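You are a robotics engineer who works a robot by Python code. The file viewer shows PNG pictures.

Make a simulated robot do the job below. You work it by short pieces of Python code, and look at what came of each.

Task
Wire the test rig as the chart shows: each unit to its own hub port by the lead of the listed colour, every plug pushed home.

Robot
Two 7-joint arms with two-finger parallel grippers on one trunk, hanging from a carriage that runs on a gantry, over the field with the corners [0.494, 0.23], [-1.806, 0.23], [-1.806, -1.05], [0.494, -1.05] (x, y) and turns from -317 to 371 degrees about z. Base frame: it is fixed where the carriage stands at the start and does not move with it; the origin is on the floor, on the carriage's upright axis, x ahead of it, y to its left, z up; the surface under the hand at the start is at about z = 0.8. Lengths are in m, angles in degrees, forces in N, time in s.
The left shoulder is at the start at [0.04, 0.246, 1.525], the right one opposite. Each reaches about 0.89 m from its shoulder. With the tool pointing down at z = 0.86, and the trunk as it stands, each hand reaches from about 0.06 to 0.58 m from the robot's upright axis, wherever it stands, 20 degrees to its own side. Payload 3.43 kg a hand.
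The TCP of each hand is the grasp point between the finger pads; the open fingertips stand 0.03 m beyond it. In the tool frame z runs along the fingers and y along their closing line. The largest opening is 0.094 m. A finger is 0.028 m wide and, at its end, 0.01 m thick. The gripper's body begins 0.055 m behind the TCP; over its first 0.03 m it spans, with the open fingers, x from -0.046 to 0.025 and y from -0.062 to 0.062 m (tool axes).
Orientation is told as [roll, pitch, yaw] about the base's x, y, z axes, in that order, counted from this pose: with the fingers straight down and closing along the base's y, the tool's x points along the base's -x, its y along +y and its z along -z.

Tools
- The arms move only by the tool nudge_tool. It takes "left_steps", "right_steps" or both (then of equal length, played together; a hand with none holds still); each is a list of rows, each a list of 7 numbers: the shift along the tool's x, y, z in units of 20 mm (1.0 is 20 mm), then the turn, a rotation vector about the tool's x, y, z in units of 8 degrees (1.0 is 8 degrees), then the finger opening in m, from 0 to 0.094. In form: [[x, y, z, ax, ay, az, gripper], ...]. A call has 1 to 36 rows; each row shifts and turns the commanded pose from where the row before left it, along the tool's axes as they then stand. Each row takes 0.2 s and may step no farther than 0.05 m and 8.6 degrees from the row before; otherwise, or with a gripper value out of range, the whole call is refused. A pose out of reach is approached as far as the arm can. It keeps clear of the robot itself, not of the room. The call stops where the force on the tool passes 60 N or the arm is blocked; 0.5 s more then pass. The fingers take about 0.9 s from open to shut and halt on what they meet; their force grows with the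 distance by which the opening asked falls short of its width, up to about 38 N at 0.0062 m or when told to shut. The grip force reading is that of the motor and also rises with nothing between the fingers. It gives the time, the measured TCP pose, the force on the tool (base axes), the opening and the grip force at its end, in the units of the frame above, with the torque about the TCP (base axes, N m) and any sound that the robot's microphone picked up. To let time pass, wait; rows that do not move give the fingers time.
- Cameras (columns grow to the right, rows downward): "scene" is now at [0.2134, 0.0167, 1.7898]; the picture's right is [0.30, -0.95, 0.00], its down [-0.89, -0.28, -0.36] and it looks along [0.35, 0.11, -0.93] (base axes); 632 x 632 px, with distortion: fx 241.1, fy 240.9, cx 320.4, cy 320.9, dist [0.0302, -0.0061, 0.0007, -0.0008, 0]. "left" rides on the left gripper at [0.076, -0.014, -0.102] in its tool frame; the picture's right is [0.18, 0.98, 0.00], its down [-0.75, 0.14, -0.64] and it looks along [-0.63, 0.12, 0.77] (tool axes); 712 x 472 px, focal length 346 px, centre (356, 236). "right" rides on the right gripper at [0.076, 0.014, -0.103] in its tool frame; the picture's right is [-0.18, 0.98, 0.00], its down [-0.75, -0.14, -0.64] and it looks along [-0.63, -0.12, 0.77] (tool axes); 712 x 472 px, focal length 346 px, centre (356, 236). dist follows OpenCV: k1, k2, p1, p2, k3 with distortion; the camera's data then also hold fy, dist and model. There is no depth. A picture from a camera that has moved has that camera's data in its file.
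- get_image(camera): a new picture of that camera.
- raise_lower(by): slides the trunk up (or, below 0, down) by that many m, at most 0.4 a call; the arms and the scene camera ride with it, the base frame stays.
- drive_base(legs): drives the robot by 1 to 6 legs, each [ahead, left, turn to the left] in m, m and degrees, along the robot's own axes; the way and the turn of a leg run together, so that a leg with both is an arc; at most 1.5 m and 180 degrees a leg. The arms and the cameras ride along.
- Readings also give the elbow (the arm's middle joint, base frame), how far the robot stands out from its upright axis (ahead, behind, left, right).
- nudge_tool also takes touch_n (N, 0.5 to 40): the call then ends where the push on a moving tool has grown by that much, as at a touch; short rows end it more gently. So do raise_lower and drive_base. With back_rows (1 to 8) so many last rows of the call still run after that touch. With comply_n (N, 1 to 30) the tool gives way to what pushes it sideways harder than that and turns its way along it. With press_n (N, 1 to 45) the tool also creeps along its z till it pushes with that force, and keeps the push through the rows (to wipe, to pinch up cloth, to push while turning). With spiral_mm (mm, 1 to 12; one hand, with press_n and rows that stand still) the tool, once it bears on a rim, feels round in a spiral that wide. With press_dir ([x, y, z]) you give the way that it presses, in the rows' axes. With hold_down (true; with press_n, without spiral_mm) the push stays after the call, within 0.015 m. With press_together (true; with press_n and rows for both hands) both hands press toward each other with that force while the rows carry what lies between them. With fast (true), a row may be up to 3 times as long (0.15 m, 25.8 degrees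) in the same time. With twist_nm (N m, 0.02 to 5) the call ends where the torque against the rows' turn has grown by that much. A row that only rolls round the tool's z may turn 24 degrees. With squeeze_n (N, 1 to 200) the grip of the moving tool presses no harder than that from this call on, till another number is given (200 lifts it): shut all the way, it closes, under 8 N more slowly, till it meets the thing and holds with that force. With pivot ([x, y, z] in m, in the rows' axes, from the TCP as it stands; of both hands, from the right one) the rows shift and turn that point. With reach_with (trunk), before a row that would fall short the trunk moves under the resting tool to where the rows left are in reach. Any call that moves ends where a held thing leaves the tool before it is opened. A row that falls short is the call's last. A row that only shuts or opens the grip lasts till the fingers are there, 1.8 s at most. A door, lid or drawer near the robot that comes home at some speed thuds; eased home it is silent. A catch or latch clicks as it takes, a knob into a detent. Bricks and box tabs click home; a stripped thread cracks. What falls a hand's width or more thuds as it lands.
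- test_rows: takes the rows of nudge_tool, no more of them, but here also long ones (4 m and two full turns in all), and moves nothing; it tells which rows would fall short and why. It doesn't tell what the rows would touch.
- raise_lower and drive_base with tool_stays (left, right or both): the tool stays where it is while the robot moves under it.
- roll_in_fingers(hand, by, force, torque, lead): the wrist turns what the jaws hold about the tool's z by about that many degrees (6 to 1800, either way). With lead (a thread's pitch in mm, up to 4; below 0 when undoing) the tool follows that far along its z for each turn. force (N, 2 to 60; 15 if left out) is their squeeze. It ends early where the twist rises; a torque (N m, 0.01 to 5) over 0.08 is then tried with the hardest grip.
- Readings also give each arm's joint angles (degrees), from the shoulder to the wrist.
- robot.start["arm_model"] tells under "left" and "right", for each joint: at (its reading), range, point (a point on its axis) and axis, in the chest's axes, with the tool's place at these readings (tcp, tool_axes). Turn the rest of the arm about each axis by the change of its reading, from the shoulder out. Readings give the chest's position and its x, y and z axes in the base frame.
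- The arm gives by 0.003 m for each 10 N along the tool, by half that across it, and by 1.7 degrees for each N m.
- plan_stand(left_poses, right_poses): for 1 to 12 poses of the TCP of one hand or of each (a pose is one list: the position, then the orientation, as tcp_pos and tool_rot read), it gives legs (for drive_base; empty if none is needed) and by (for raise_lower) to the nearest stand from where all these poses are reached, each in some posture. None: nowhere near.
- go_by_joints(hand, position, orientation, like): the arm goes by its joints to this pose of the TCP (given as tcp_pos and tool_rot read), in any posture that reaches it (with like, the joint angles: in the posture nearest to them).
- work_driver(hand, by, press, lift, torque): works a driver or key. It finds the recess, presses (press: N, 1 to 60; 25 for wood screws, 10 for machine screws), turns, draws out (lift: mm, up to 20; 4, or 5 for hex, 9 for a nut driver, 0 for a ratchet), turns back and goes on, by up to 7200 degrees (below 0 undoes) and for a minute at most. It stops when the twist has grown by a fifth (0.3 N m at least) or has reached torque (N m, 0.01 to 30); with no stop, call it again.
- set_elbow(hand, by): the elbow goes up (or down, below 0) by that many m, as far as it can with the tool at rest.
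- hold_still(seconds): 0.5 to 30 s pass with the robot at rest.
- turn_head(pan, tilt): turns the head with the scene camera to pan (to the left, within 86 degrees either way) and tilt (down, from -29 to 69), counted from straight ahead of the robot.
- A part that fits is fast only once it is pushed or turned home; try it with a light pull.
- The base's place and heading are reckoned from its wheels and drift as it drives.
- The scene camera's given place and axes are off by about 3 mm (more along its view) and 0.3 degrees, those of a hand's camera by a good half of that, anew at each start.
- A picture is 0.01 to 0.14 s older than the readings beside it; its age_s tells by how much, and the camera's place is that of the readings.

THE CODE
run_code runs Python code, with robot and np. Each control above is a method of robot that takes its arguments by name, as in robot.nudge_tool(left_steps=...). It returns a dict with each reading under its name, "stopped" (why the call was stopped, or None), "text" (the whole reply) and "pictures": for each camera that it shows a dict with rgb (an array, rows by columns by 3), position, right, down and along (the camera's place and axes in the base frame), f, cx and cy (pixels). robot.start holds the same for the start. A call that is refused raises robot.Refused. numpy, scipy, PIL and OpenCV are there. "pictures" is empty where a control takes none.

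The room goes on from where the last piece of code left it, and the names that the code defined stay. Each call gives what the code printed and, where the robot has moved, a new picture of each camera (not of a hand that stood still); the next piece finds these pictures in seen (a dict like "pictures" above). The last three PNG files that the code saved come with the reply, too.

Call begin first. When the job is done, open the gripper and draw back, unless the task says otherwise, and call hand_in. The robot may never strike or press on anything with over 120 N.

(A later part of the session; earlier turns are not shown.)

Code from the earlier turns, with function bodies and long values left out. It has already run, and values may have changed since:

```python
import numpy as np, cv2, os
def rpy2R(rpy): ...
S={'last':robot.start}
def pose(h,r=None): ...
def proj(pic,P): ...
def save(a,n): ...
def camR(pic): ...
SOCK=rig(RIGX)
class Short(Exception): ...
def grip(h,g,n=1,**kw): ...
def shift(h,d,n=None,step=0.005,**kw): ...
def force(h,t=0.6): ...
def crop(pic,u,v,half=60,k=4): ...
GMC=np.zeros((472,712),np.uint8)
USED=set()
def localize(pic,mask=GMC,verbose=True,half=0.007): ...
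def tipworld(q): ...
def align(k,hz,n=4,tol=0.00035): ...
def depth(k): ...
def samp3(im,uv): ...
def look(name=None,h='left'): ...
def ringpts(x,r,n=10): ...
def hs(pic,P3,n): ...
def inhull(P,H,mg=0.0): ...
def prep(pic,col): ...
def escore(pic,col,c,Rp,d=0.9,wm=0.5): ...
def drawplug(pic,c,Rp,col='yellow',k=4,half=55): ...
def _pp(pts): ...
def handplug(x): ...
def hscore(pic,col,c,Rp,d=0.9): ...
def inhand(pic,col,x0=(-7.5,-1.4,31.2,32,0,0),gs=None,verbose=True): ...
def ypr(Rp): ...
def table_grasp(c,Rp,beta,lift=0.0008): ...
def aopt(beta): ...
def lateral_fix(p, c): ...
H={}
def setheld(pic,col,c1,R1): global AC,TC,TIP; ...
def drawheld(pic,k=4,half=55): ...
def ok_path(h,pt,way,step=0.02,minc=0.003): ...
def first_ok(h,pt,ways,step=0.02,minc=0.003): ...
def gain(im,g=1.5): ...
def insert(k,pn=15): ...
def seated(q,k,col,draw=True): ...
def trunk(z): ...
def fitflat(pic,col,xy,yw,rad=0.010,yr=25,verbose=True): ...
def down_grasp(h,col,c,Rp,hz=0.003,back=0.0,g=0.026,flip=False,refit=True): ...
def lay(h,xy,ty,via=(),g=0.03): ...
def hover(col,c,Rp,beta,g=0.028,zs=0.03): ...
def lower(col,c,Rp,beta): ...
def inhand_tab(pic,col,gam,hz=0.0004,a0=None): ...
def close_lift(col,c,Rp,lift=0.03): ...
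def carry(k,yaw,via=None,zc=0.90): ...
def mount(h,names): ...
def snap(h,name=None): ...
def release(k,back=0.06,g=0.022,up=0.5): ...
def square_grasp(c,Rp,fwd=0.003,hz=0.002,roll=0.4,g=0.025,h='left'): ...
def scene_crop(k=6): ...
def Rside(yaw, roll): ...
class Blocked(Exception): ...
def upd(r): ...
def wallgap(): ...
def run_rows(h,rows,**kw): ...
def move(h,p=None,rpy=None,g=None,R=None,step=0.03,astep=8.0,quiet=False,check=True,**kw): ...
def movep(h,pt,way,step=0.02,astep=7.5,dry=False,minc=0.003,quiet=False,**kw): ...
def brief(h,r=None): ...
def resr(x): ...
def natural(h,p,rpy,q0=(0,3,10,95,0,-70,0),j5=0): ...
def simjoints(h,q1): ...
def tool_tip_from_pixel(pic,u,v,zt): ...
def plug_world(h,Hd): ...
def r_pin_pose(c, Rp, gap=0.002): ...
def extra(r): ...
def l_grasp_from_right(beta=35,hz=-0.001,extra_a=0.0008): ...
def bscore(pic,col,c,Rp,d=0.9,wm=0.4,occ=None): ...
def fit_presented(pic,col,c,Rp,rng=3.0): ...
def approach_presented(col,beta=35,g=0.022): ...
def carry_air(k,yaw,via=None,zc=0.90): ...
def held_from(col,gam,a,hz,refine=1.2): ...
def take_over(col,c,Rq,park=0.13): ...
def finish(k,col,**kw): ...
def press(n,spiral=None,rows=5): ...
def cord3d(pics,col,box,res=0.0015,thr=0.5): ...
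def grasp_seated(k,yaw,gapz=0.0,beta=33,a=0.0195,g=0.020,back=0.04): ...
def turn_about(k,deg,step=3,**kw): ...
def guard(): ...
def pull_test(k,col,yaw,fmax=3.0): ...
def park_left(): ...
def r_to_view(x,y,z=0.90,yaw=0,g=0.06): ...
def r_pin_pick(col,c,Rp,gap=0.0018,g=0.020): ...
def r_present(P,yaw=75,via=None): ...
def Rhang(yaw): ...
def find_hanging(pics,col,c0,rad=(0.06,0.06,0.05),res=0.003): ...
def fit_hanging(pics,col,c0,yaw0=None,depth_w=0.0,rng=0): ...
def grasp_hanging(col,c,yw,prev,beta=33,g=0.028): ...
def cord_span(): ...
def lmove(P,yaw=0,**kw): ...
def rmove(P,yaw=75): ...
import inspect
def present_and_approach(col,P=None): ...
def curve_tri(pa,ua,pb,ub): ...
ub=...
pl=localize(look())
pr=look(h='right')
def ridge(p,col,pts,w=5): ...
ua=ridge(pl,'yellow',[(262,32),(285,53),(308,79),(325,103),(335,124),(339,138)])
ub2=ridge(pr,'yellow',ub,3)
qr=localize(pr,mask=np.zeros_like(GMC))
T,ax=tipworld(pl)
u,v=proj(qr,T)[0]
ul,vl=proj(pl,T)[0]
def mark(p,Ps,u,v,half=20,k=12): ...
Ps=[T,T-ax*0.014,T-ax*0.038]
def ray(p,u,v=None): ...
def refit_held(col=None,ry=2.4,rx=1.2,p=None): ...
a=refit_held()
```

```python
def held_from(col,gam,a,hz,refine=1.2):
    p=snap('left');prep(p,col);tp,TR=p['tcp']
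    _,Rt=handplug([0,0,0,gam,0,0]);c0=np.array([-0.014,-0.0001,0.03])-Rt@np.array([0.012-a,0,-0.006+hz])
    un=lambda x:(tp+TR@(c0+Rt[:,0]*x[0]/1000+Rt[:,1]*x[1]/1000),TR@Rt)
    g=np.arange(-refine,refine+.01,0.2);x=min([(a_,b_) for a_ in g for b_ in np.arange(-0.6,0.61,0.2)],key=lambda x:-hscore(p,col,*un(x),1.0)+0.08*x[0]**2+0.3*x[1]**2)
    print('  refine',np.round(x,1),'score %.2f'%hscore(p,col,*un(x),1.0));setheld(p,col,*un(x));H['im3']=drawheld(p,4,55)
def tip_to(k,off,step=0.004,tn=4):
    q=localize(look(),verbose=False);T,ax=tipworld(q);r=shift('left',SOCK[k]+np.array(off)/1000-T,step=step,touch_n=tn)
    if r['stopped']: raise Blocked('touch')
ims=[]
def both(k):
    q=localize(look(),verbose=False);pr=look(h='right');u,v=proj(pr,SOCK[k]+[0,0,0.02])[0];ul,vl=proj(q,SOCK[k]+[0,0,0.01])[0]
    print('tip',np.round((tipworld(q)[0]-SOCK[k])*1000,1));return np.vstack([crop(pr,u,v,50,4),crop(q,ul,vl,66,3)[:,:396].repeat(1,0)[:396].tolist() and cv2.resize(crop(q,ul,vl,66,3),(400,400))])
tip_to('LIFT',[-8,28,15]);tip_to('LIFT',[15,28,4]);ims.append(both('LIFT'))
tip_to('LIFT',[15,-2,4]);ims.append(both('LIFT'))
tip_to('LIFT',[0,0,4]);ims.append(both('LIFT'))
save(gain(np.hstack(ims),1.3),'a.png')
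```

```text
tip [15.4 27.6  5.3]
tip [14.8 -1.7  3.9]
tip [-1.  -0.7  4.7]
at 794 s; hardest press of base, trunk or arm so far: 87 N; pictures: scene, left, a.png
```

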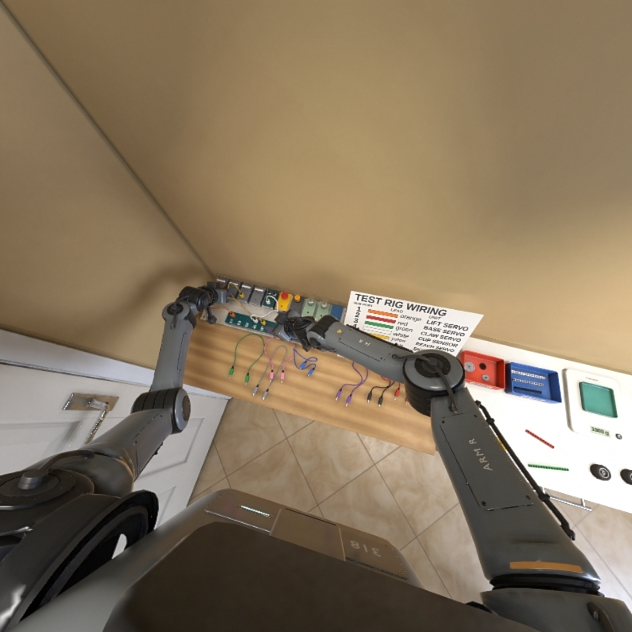

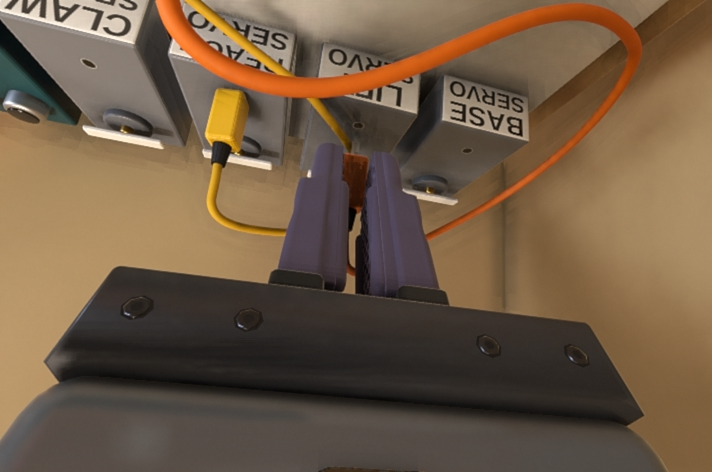

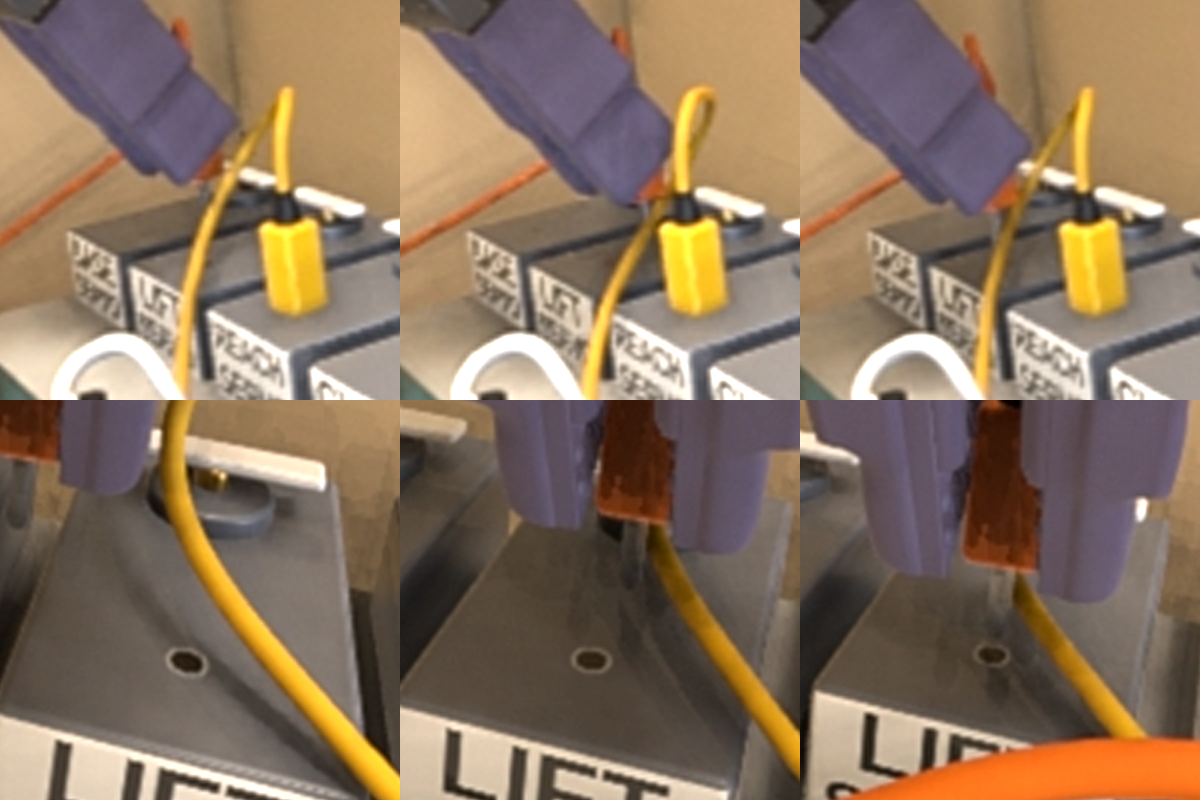

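```python
ims=[]
tip_to('LIFT',[-8,10,8]);tip_to('LIFT',[-2,30,14]);tip_to('LIFT',[30,32,13]);ims.append(both('LIFT'))
tip_to('LIFT',[30,-2,13]);ims.append(both('LIFT'))
tip_to('LIFT',[18,-2,7]);tip_to('LIFT',[0,0,4]);ims.append(both('LIFT'))
save(gain(np.hstack(ims),1.3),'a.png')
```

```text
tip [29.4 32.1 12.2]
tip [30.4 -3.2 15.1]
tip [ 1.1 -0.1  4.1]
at 810 s; hardest press of base, trunk or arm so far: 87 N; pictures: scene, a.png
```

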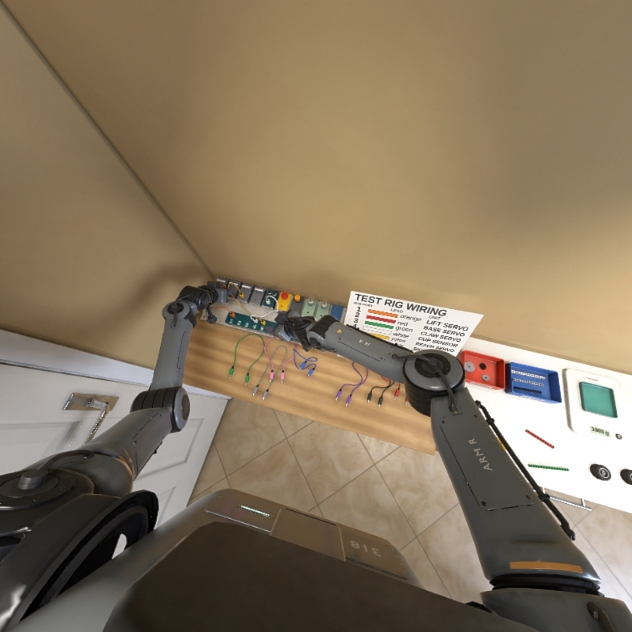

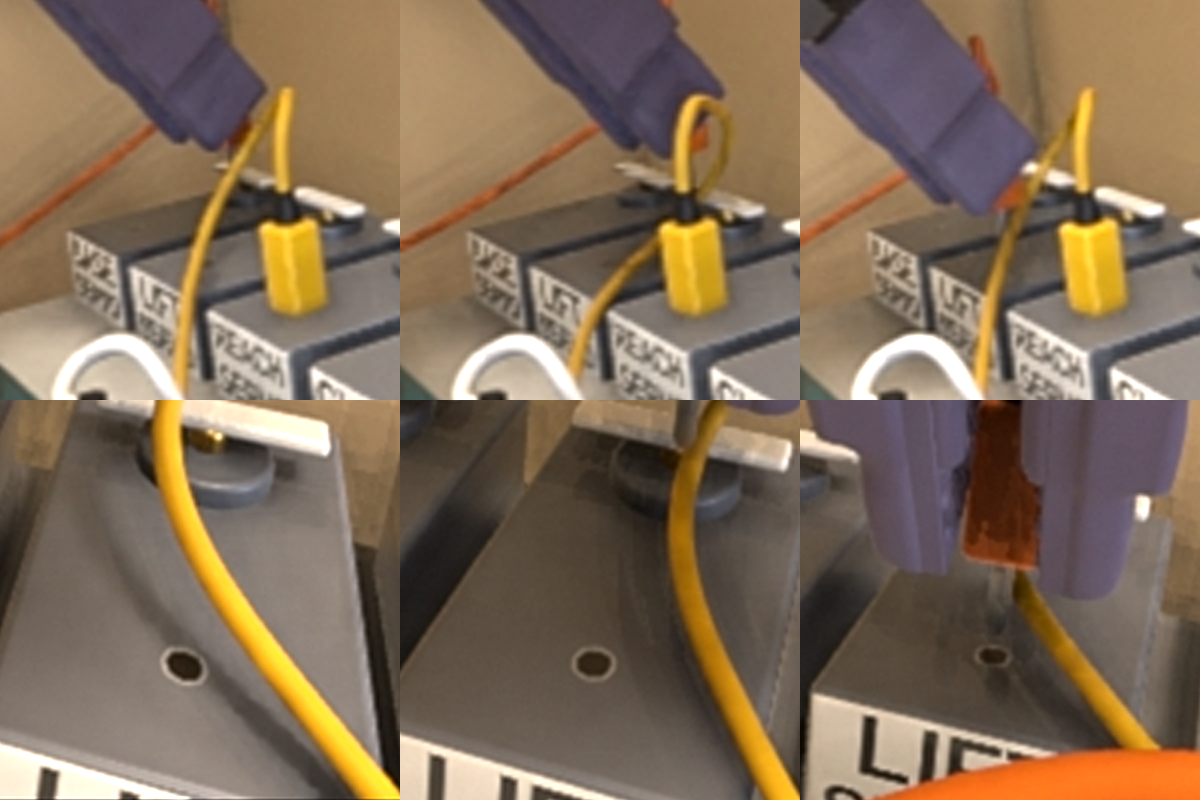

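```python
q=align('LIFT',0.002,n=3,tol=0.0005);ims=[both('LIFT')]
r=shift('left',[0,0,-0.006],step=0.0007,touch_n=3);extra(r);depth('LIFT');ims.append(both('LIFT'))
if not r['stopped']:
    r=shift('left',[0,0,-0.004],step=0.0007,touch_n=3);extra(r);depth('LIFT');ims.append(both('LIFT'))
force('left',0.8);print(S['last']['left_mean force'])
save(gain(np.hstack(ims),1.3),'a.png')
```

```text
align LIFT err [-1.16  0.1  -2.11] tilt [0.1 0.1] 3
  align LIFT err [ 0.05 -0.58 -0.11] tilt [-0.   0.2] 3
  align LIFT err [ 1.07 -0.24 -0.07] tilt [0.1 0.2] 3
 loc BASE:0.0 CLAW:0.0 d [-0.1 -0.6  0.9] [ 0.05 -0.   -0.07]
  align LIFT err [-0.62  0.33  0.24] tilt [0.1 0.1] 2
tip [ 0.6 -0.3  1.7]
tip-socket mm [ 1.01 -0.15 -3.32] 2
tip [ 1.  -0.1 -3.3]
  (touch)
tip-socket mm [ 0.99 -0.21 -5.53] 2
tip [ 1.  -0.2 -5.5]
[0.0, 0.41, -0.32]
at 821 s; hardest press of base, trunk or arm so far: 87 N; pictures: scene, left, a.png
```

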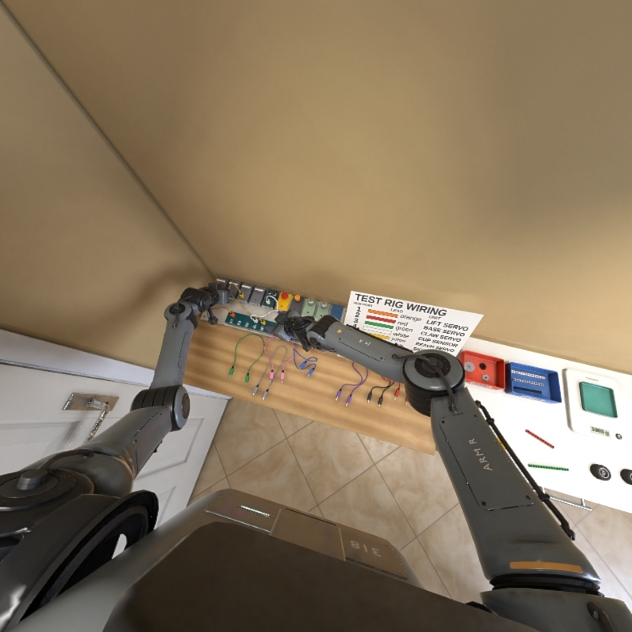

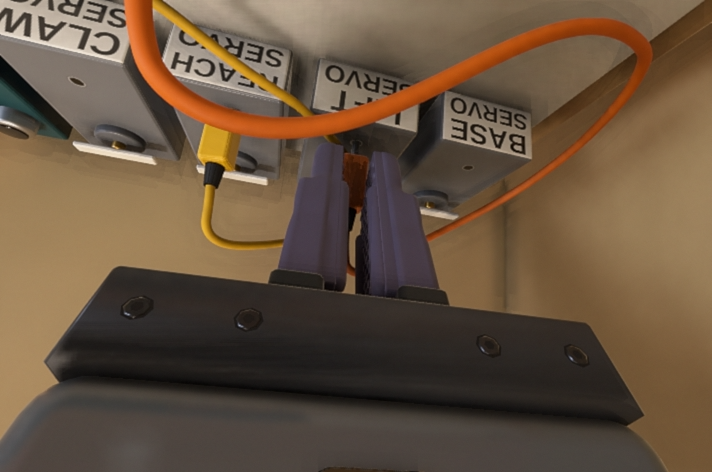

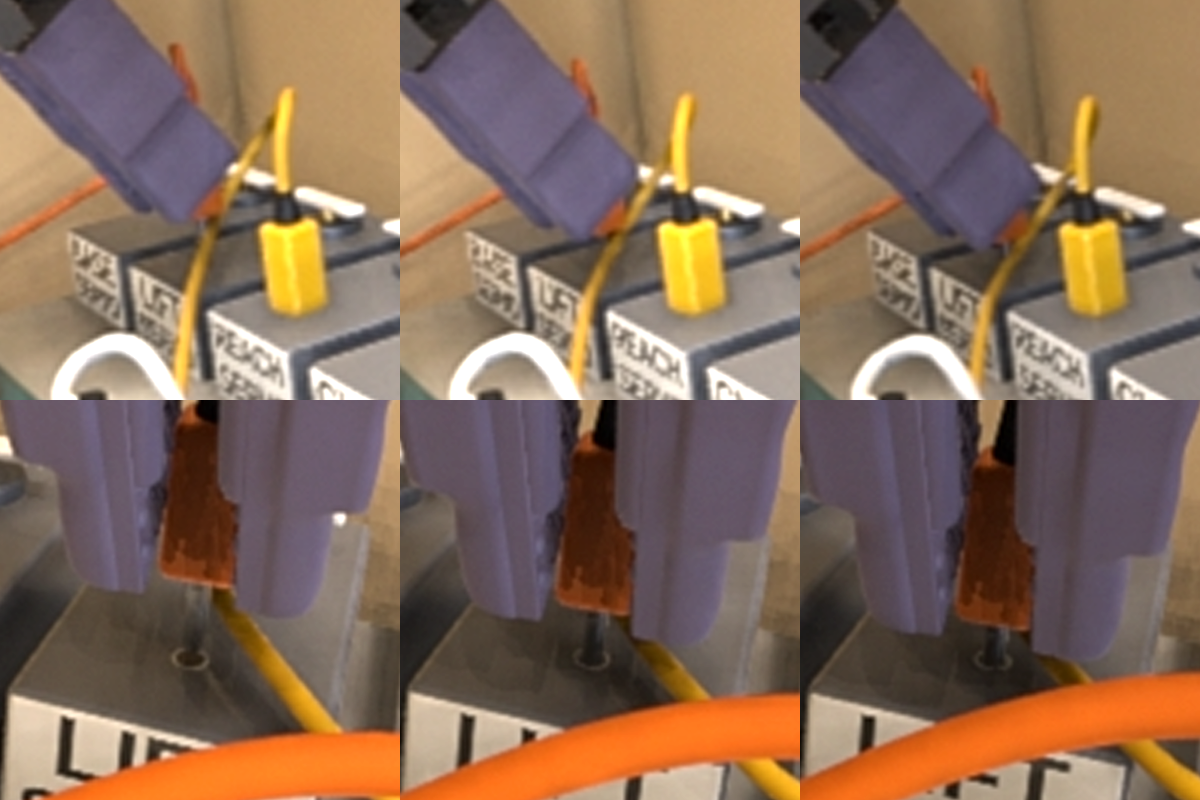

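```python
r=shift('left',[-0.0004,0,-0.0035],step=0.0007,touch_n=4);extra(r);depth('LIFT');force('left',0.8);print(S['last']['left_mean force'])
q=localize(look(),verbose=False);pr=look(h='right');u,v=proj(pr,SOCK['LIFT']+[0,0,0.01])[0];ul,vl=proj(q,SOCK['LIFT']+[0,0,0.005])[0]
save(gain(np.hstack([crop(pr,u,v,30,9),crop(q,ul,vl,45,6)]),1.7),'a.png')
```

```text
tip-socket mm [ 1.05 -0.1  -6.88] 2
[1.2, -1.88, 2.73]
at 824 s; hardest press of base, trunk or arm so far: 87 N; pictures: scene, a.png
```

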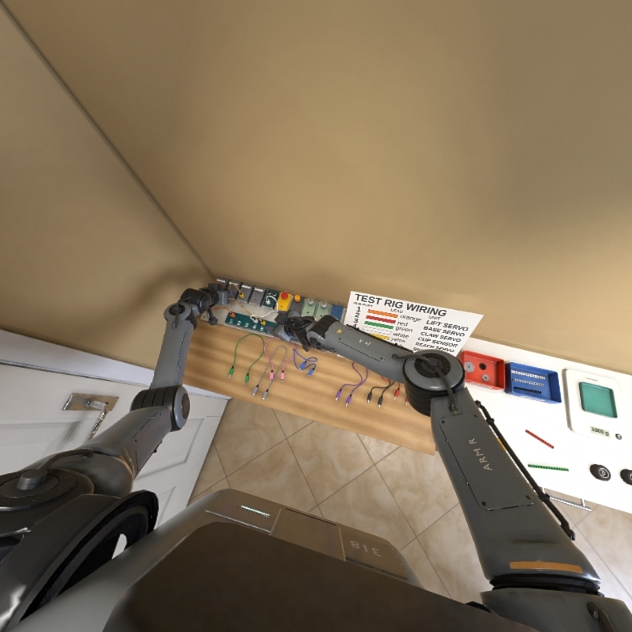

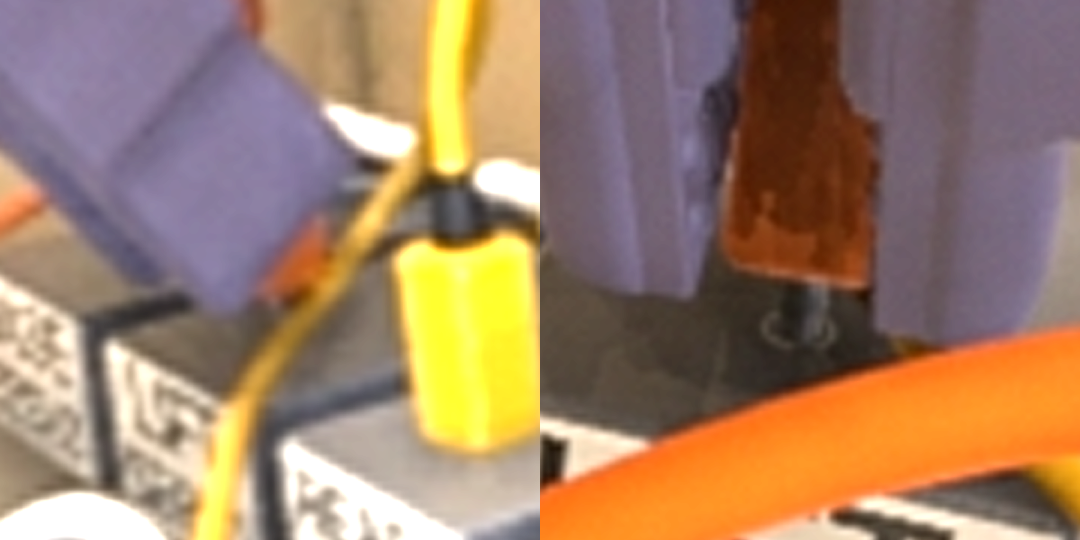

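```python
shift('left',[0.0003,-0.0004,0.0012]);force('left',0.6);print(S['last']['left_mean force'])
turn_about('LIFT',19,step=3,comply_n=2)
force('left',0.6);print(S['last']['left_mean force']);depth('LIFT')
def close2(k):
    q=localize(look(),verbose=False);pr=look(h='right');u,v=proj(pr,SOCK[k]+[0,0,0.01])[0];ul,vl=proj(q,SOCK[k]+[0,0,0.005])[0]
    return np.hstack([crop(pr,u,v,30,6),crop(q,ul,vl,45,4)])
a=close2('LIFT');save(gain(a,1.7),'a.png')
```

```text
[2.92, -0.26, 0.01]
L [0.7406, 0.493, 0.8749] [0.3, -35.3, 23.9] F [0.4, -1.1, 0.6] gap 0.0109 J [11, 11, 17, 62, -4, -41, 11] wall 0.11
[0.01, -0.03, -0.01] None
[0.13, -0.14, -0.33]
tip-socket mm [-0.01  1.17 -8.55] 0
at 829 s; hardest press of base, trunk or arm so far: 87 N; pictures: scene, left, a.png
```

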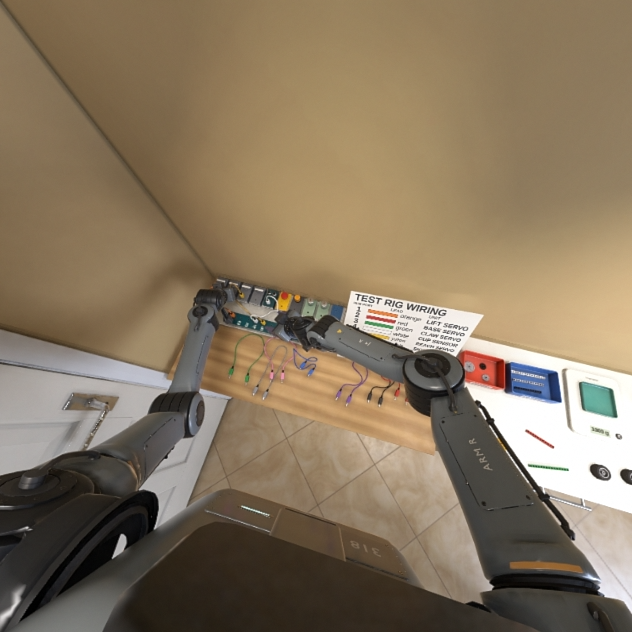

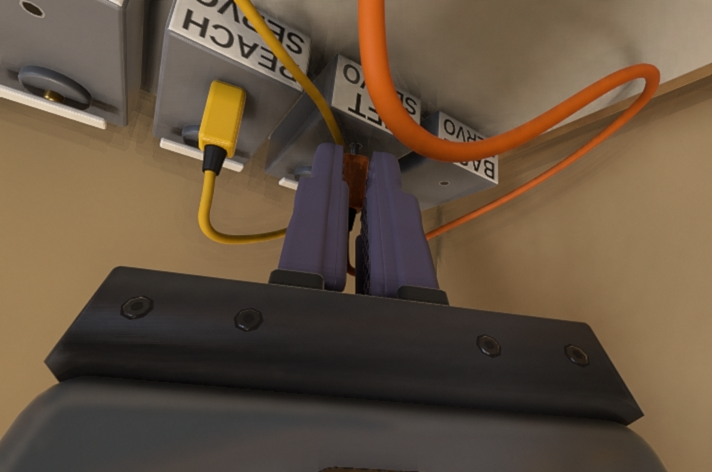

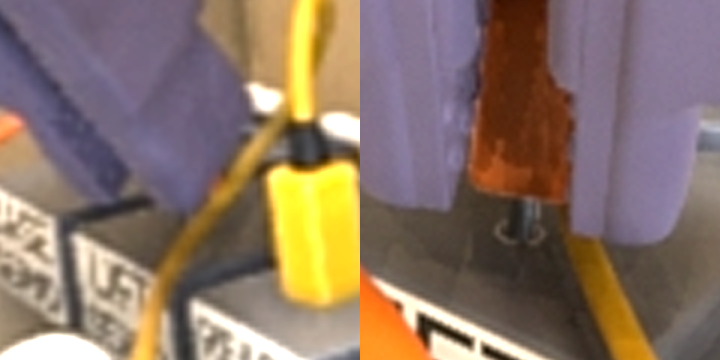

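```python
turn_about('LIFT',20,step=3,comply_n=2)
force('left',0.6);print(S['last']['left_mean force']);depth('LIFT')
a=close2('LIFT');save(gain(a,1.7),'a.png')
```

```text
L [0.7433, 0.4874, 0.8761] [0.4, -35.4, 43.8] F [1.1, -2.1, 0.2] gap 0.0109 J [15, 8, 11, 58, 19, -43, 16] wall 0.12
[-0.06, -0.03, -0.04] None
[0.75, -1.85, 0.31]
tip-socket mm [ 1.75  0.27 -7.53] 0
at 832 s; hardest press of base, trunk or arm so far: 87 N; pictures: scene, left, a.png
```

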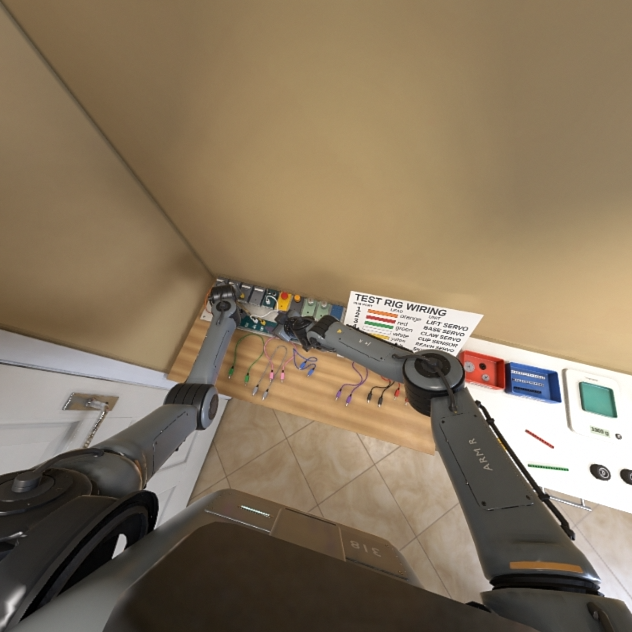

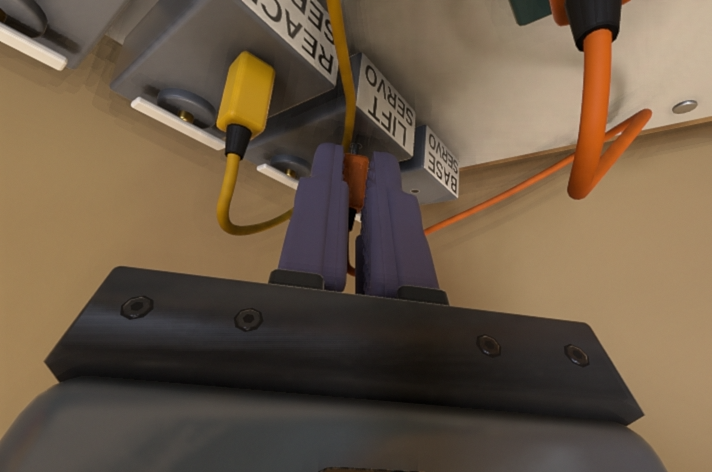

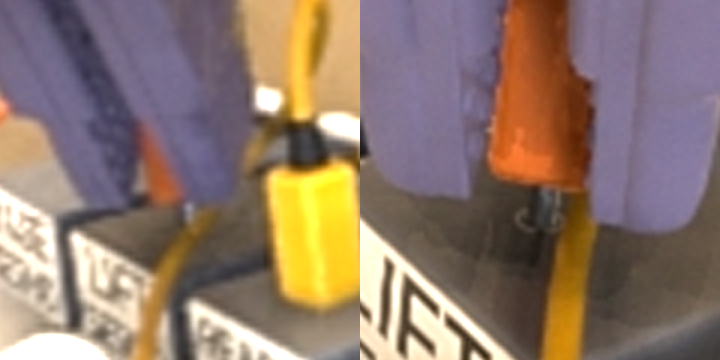

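```python
turn_about('LIFT',-22,step=3,comply_n=2);a=close2('LIFT')
turn_about('LIFT',-24,step=3,comply_n=2)
force('left',0.6);print(S['last']['left_mean force']);depth('LIFT')
b=close2('LIFT');save(gain(np.vstack([a,b]),1.7),'a.png')
```

```text
L [0.7398, 0.4931, 0.8748] [0.1, -35.2, 21.9] F [0.0, -2.4, -0.3] gap 0.0109 J [11, 12, 18, 62, -6, -41, 10] wall 0.10
[-0.08, 0.01, -0.06] None
L [0.7388, 0.5029, 0.8755] [0.0, -35.2, -2.1] F [-0.4, -1.6, 1.3] gap 0.0109 J [14, 19, 21, 53, -32, -35, 3] wall 0.08
[-0.11, -0.02, -0.05] None
[1.02, -2.51, 0.45]
tip-socket mm [ 0.81 -0.31 -7.14] 1
at 839 s; hardest press of base, trunk or arm so far: 87 N; pictures: scene, left, a.png
```

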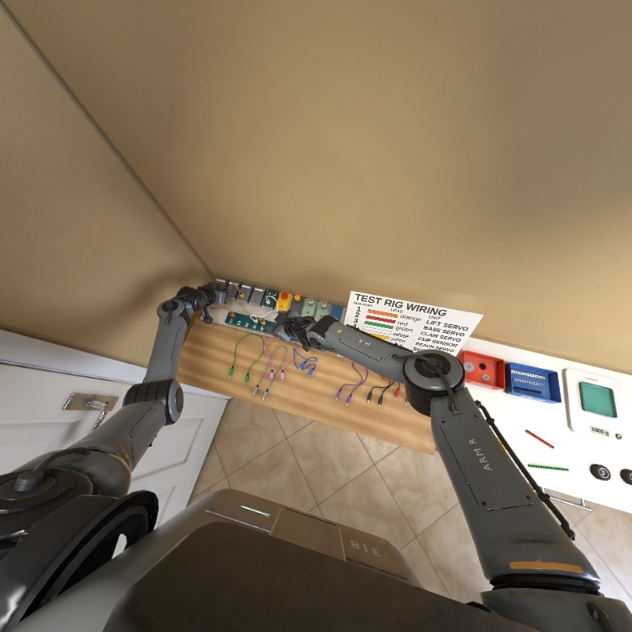

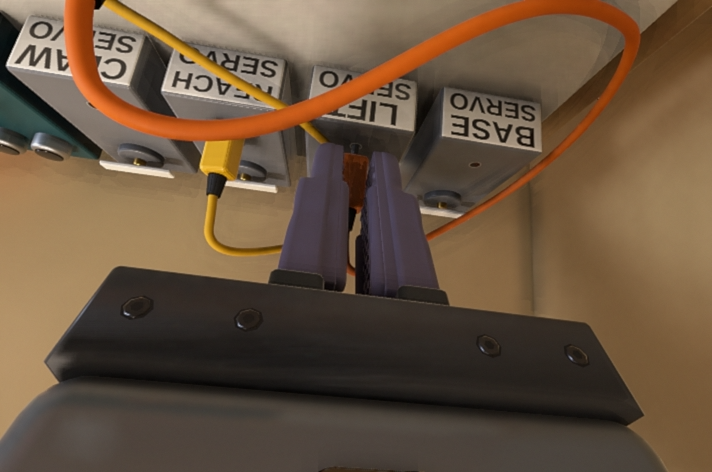

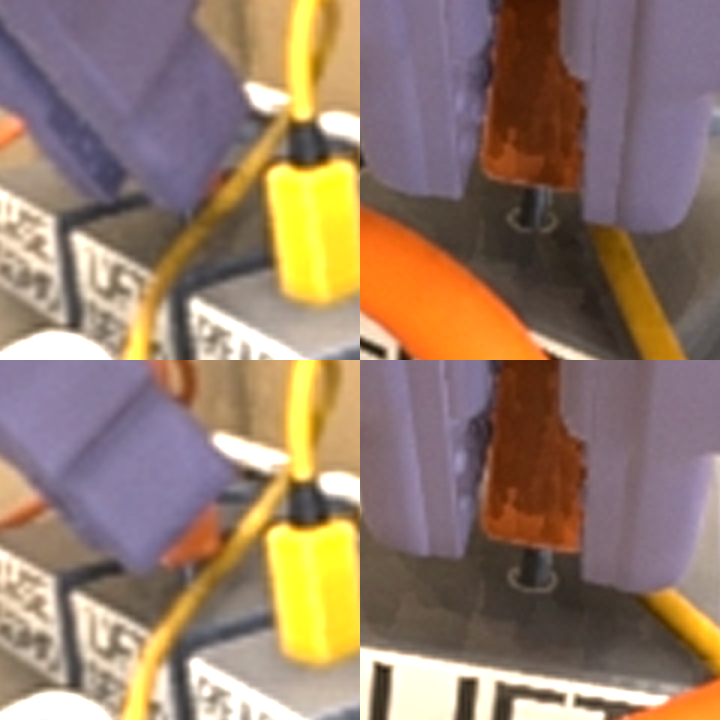

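```python
r=shift('left',[0,-0.0005,-0.0025],step=0.0007,touch_n=5);extra(r);depth('LIFT')
ims=[close2('LIFT')]
turn_about('LIFT',22,step=3,comply_n=2);ims.append(close2('LIFT'))
turn_about('LIFT',-22,step=3,comply_n=2);ims.append(close2('LIFT'))
force('left',0.6);print(S['last']['left_mean force']);depth('LIFT')
save(gain(np.vstack(ims),1.7),'a.png')
```

```text
tip-socket mm [ 1.16 -0.15 -7.24] 1
L [0.7391, 0.4942, 0.8756] [-0.5, -35.3, 20.2] F [2.5, -1.9, 0.2] gap 0.0109 J [11, 12, 18, 62, -10, -40, 11] wall 0.10
[-0.1, -0.1, -0.08] None
L [0.7361, 0.5035, 0.8747] [-1.8, -35.6, -1.4] F [0.0, -2.1, 1.2] gap 0.0109 J [15, 20, 22, 51, -34, -34, 4] wall 0.07
[-0.09, -0.03, -0.04] None
[0.55, -1.72, 0.53]
tip-socket mm [ 0.38 -0.48 -7.15] 1
at 848 s; hardest press of base, trunk or arm so far: 87 N; pictures: scene, a.png
```

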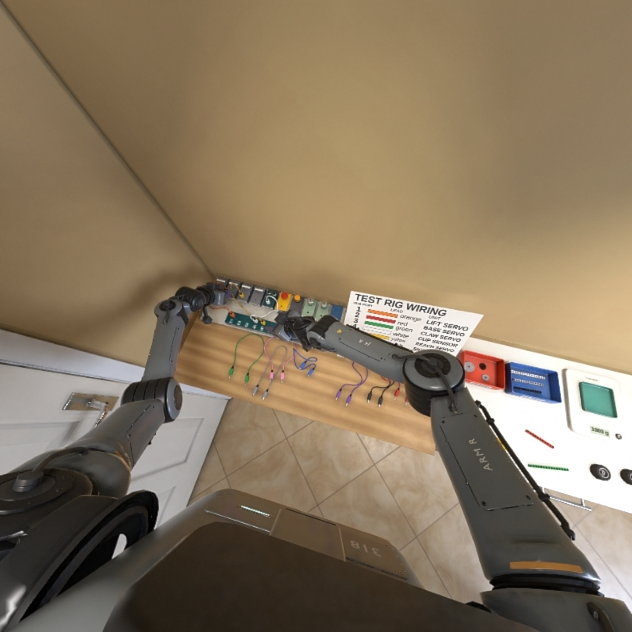

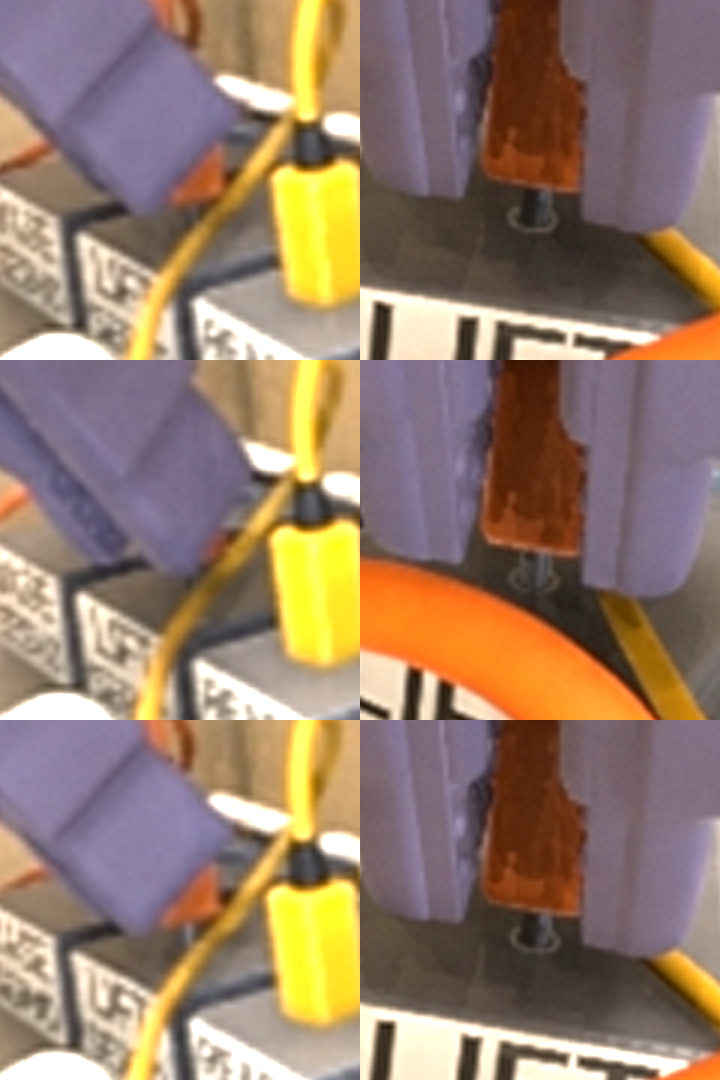

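```python
r=press(7,rows=6);print(r['left_mean force']);depth('LIFT');a=close2('LIFT');save(gain(cv2.resize(a,None,fx=1.5,fy=1.5),1.7),'a.png')
```

```text
[-2.01, -3.48, 6.21]
tip-socket mm [ 0.86 -0.26 -9.11] 1
at 850 s; hardest press of base, trunk or arm so far: 87 N; pictures: scene, a.png
```

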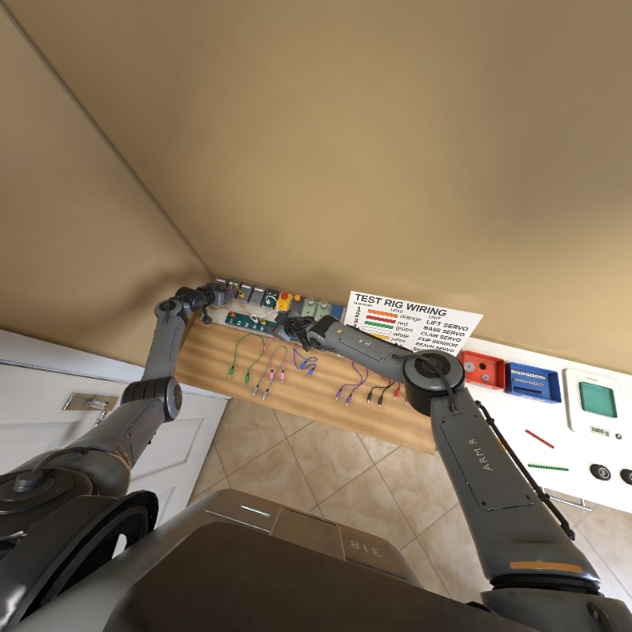

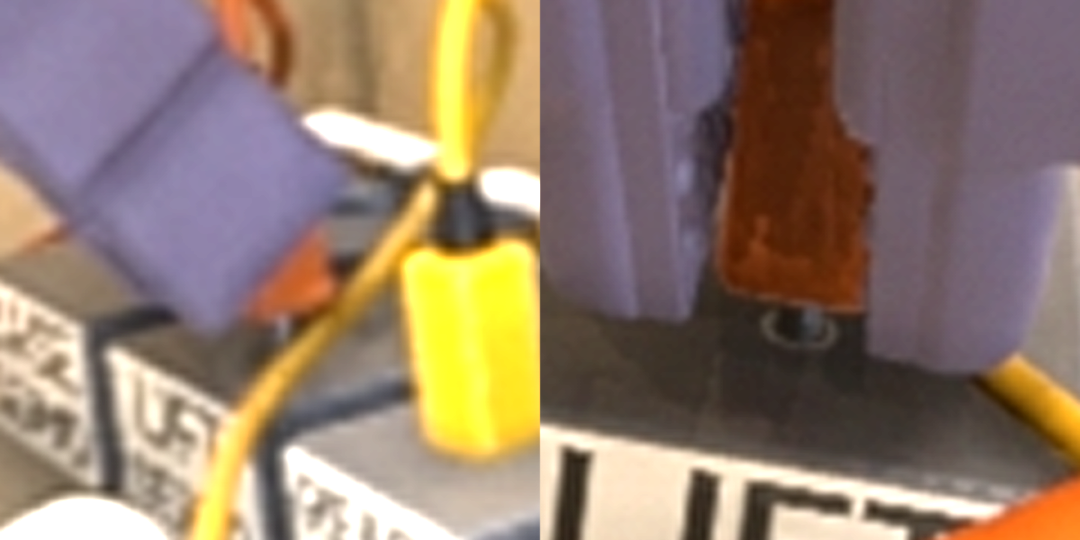

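```python
for i in range(5):
    shift('left',[0,-0.0002,0.0008]);force('left',0.5);f=np.array(S['last']['left_mean force'])
    if f[2]<2.5: break
print(f)
grip('left',0.020);tp,TR=pose('left');shift('left',-TR[:,2]*0.045,step=0.005,touch_n=4)
ims=[close2('LIFT')]
grip('left',0.0,squeeze_n=10)
FT=np.array([0,0,0.03]);R5=rpy2R([0,-35,3]);s=SOCK['LIFT']
r=movep('left',FT,[(s+[-0.032,-0.027,0.05],R5),(s+[-0.022,-0.027,0.034],R5),(s+[0.010,-0.027,0.034],R5)],step=0.006,touch_n=4);print(r['stopped'])
ims.append(close2('LIFT'))
save(gain(np.vstack(ims),1.5),'a.png')
```

```text
[ 0.09 -0.92  0.36]
L [0.7526, 0.4767, 0.8918] [0.0, -34.8, 3.0] F [-0.9, 0.6, -1.1] gap 0.0 J [13, 16, 18, 61, -26, -40, 9] wall 0.11
None
at 866 s; hardest press of base, trunk or arm so far: 87 N; pictures: scene, left, a.png
```

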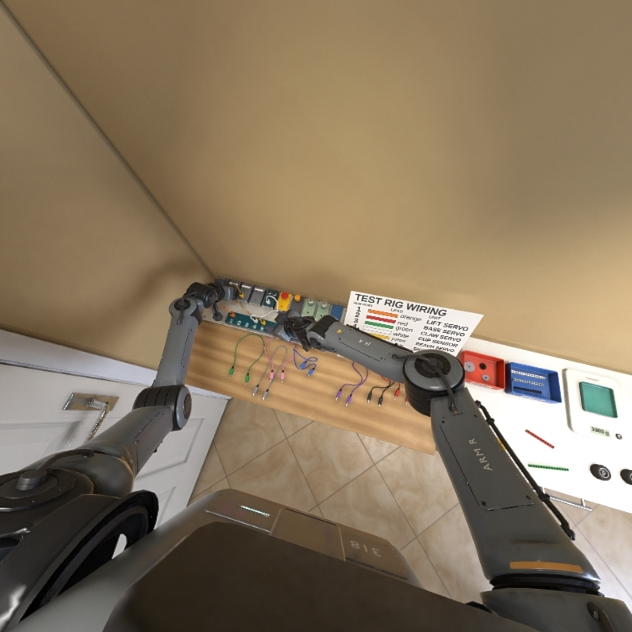

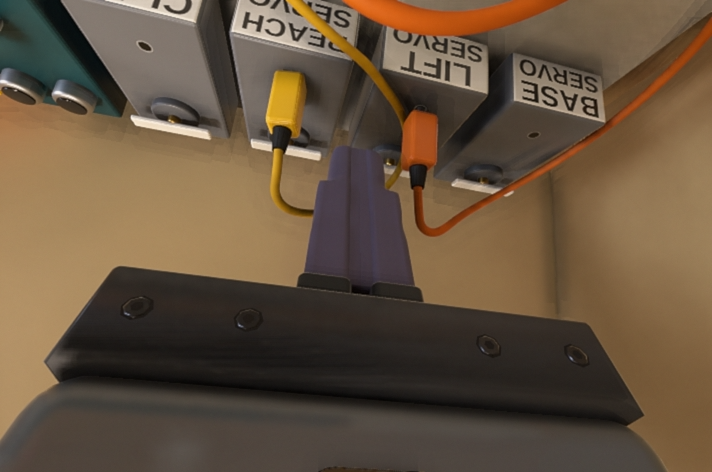

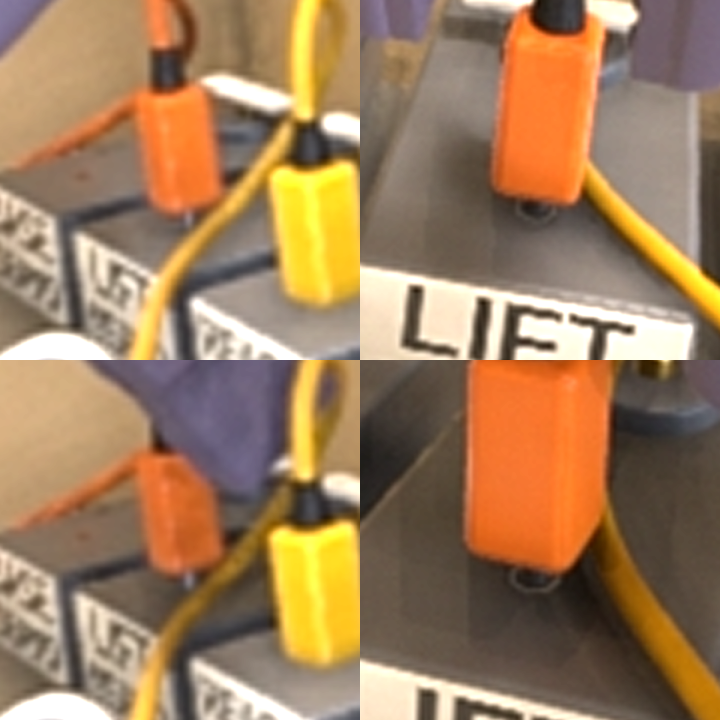

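```python
ims=[]
r=movep('left',FT,[(s+[0.030,-0.027,0.036],R5),(s+[0.032,-0.027,0.046],R5)],step=0.005,touch_n=3);print(r['stopped']);ims.append(close2('LIFT'))
r=movep('left',FT,[(s+[0.010,-0.027,0.036],R5),(s+[-0.022,-0.027,0.036],R5)],step=0.005,touch_n=3);print(r['stopped']);ims.append(close2('LIFT'))
save(gain(np.vstack(ims),1.4),'a.png')
```

```text
L [0.7724, 0.4741, 0.9047] [0.0, -34.8, 3.0] F [-0.4, 0.4, 0.6] gap 0.0 J [16, 17, 17, 58, -26, -41, 8] wall 0.12
None
L [0.7188, 0.4742, 0.8939] [0.0, -35.2, 3.0] F [-0.6, -0.9, -0.9] gap 0.0 J [6, 16, 20, 69, -28, -41, 11] wall 0.12
None
at 875 s; hardest press of base, trunk or arm so far: 87 N; pictures: scene, left, a.png
```

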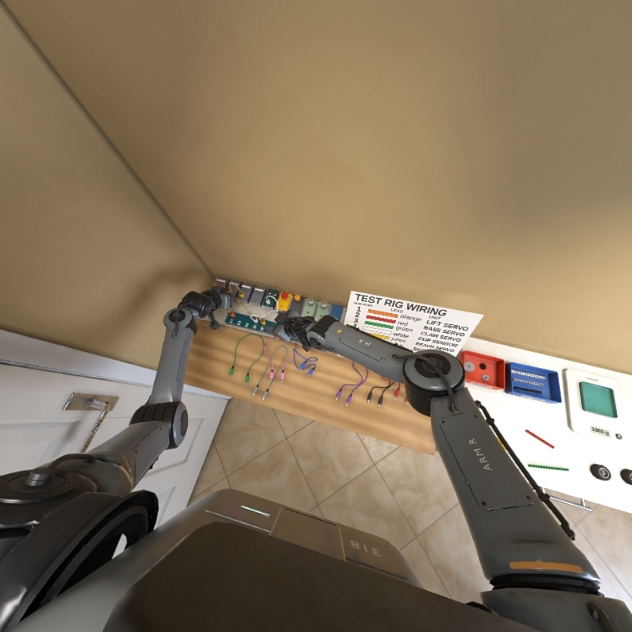

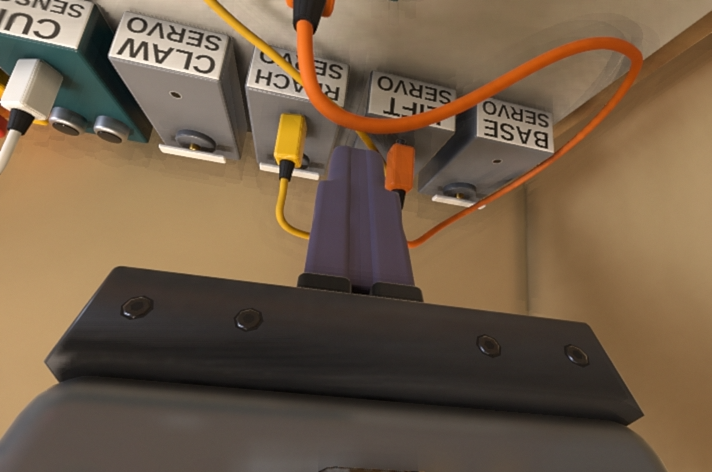

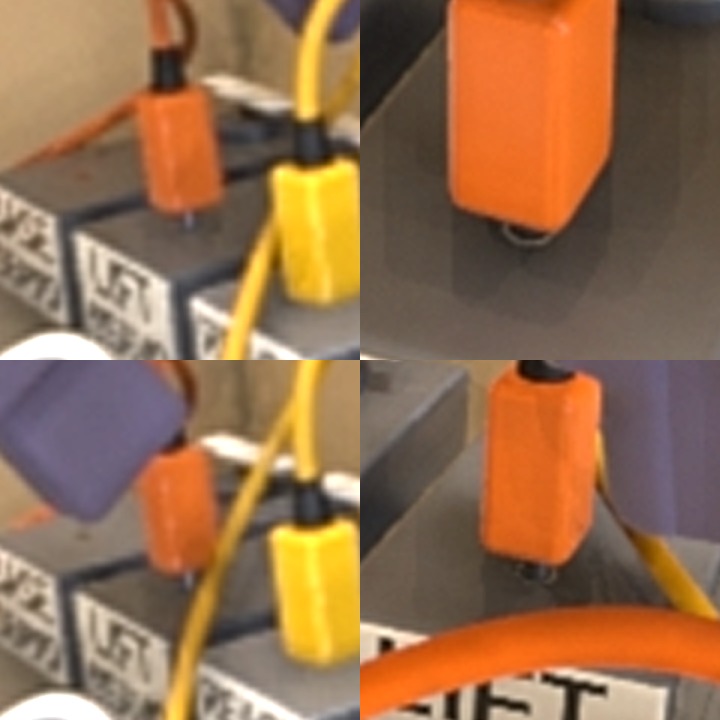

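```python
r=movep('left',FT,[(s+[-0.032,-0.020,0.055],R5)],step=0.006,touch_n=3)
def reseat(k,col,yaw,gapz,pn=15):
    USED.add(k)
    q,c,Rq=grasp_seated(k,yaw,gapz=gapz,back=0.035)
    a=drawplug(q,c,Rq,col,4,50)
    grip('left',0.0,squeeze_n=8);g=S['last']['left_finger_gap']
    if g>0.0128: save(gain(a,1.4),'a.png');raise Short('gap %.4f'%g)
    grip('left',0.0,squeeze_n=200);brief('left')
    q=localize(look(),verbose=False);setheld(q,col,c,Rq);b=drawheld(q,4,50)
    r=press(pn,rows=8);print(r['left_mean force'],r['left_tool_rot']);q=depth(k);d=drawheld(q,4,50)
    save(gain(np.hstack([a,b,d]),1.4),'a.png');return 'snap' in r['text'] or 'click' in r['text']
print(reseat('LIFT','orange',0,0.0048));save(gain(close2('LIFT'),1.5),'b.png')
```

```text
L [0.7065, 0.4802, 0.9137] [0.0, -35.2, 3.0] F [-0.7, -0.8, -0.2] gap 0.0 J [4, 16, 23, 74, -32, -44, 13] wall 0.11
  in tool: centre [-4.8 -0.6 31.9] gamma 32.9 side 0.1 corner A: a=18.6 hz=-0.7
L [0.7372, 0.5023, 0.8758] [-0.1, -32.8, 0.0] F [-0.7, 0.2, -0.1] gap 0.0107 J [14, 20, 19, 54, -31, -37, 7] wall 0.08
  held orange tip [ 9.5 -0.5 53.7] gamma 32.9
   heard: snap
[-5.56, -2.83, 12.15] [-0.3, -33.1, -0.2]
tip-socket mm [  0.49  -0.38 -14.1 ] 2
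True
at 890 s; hardest press of base, trunk or arm so far: 87 N; pictures: scene, left, a.png, b.png
```

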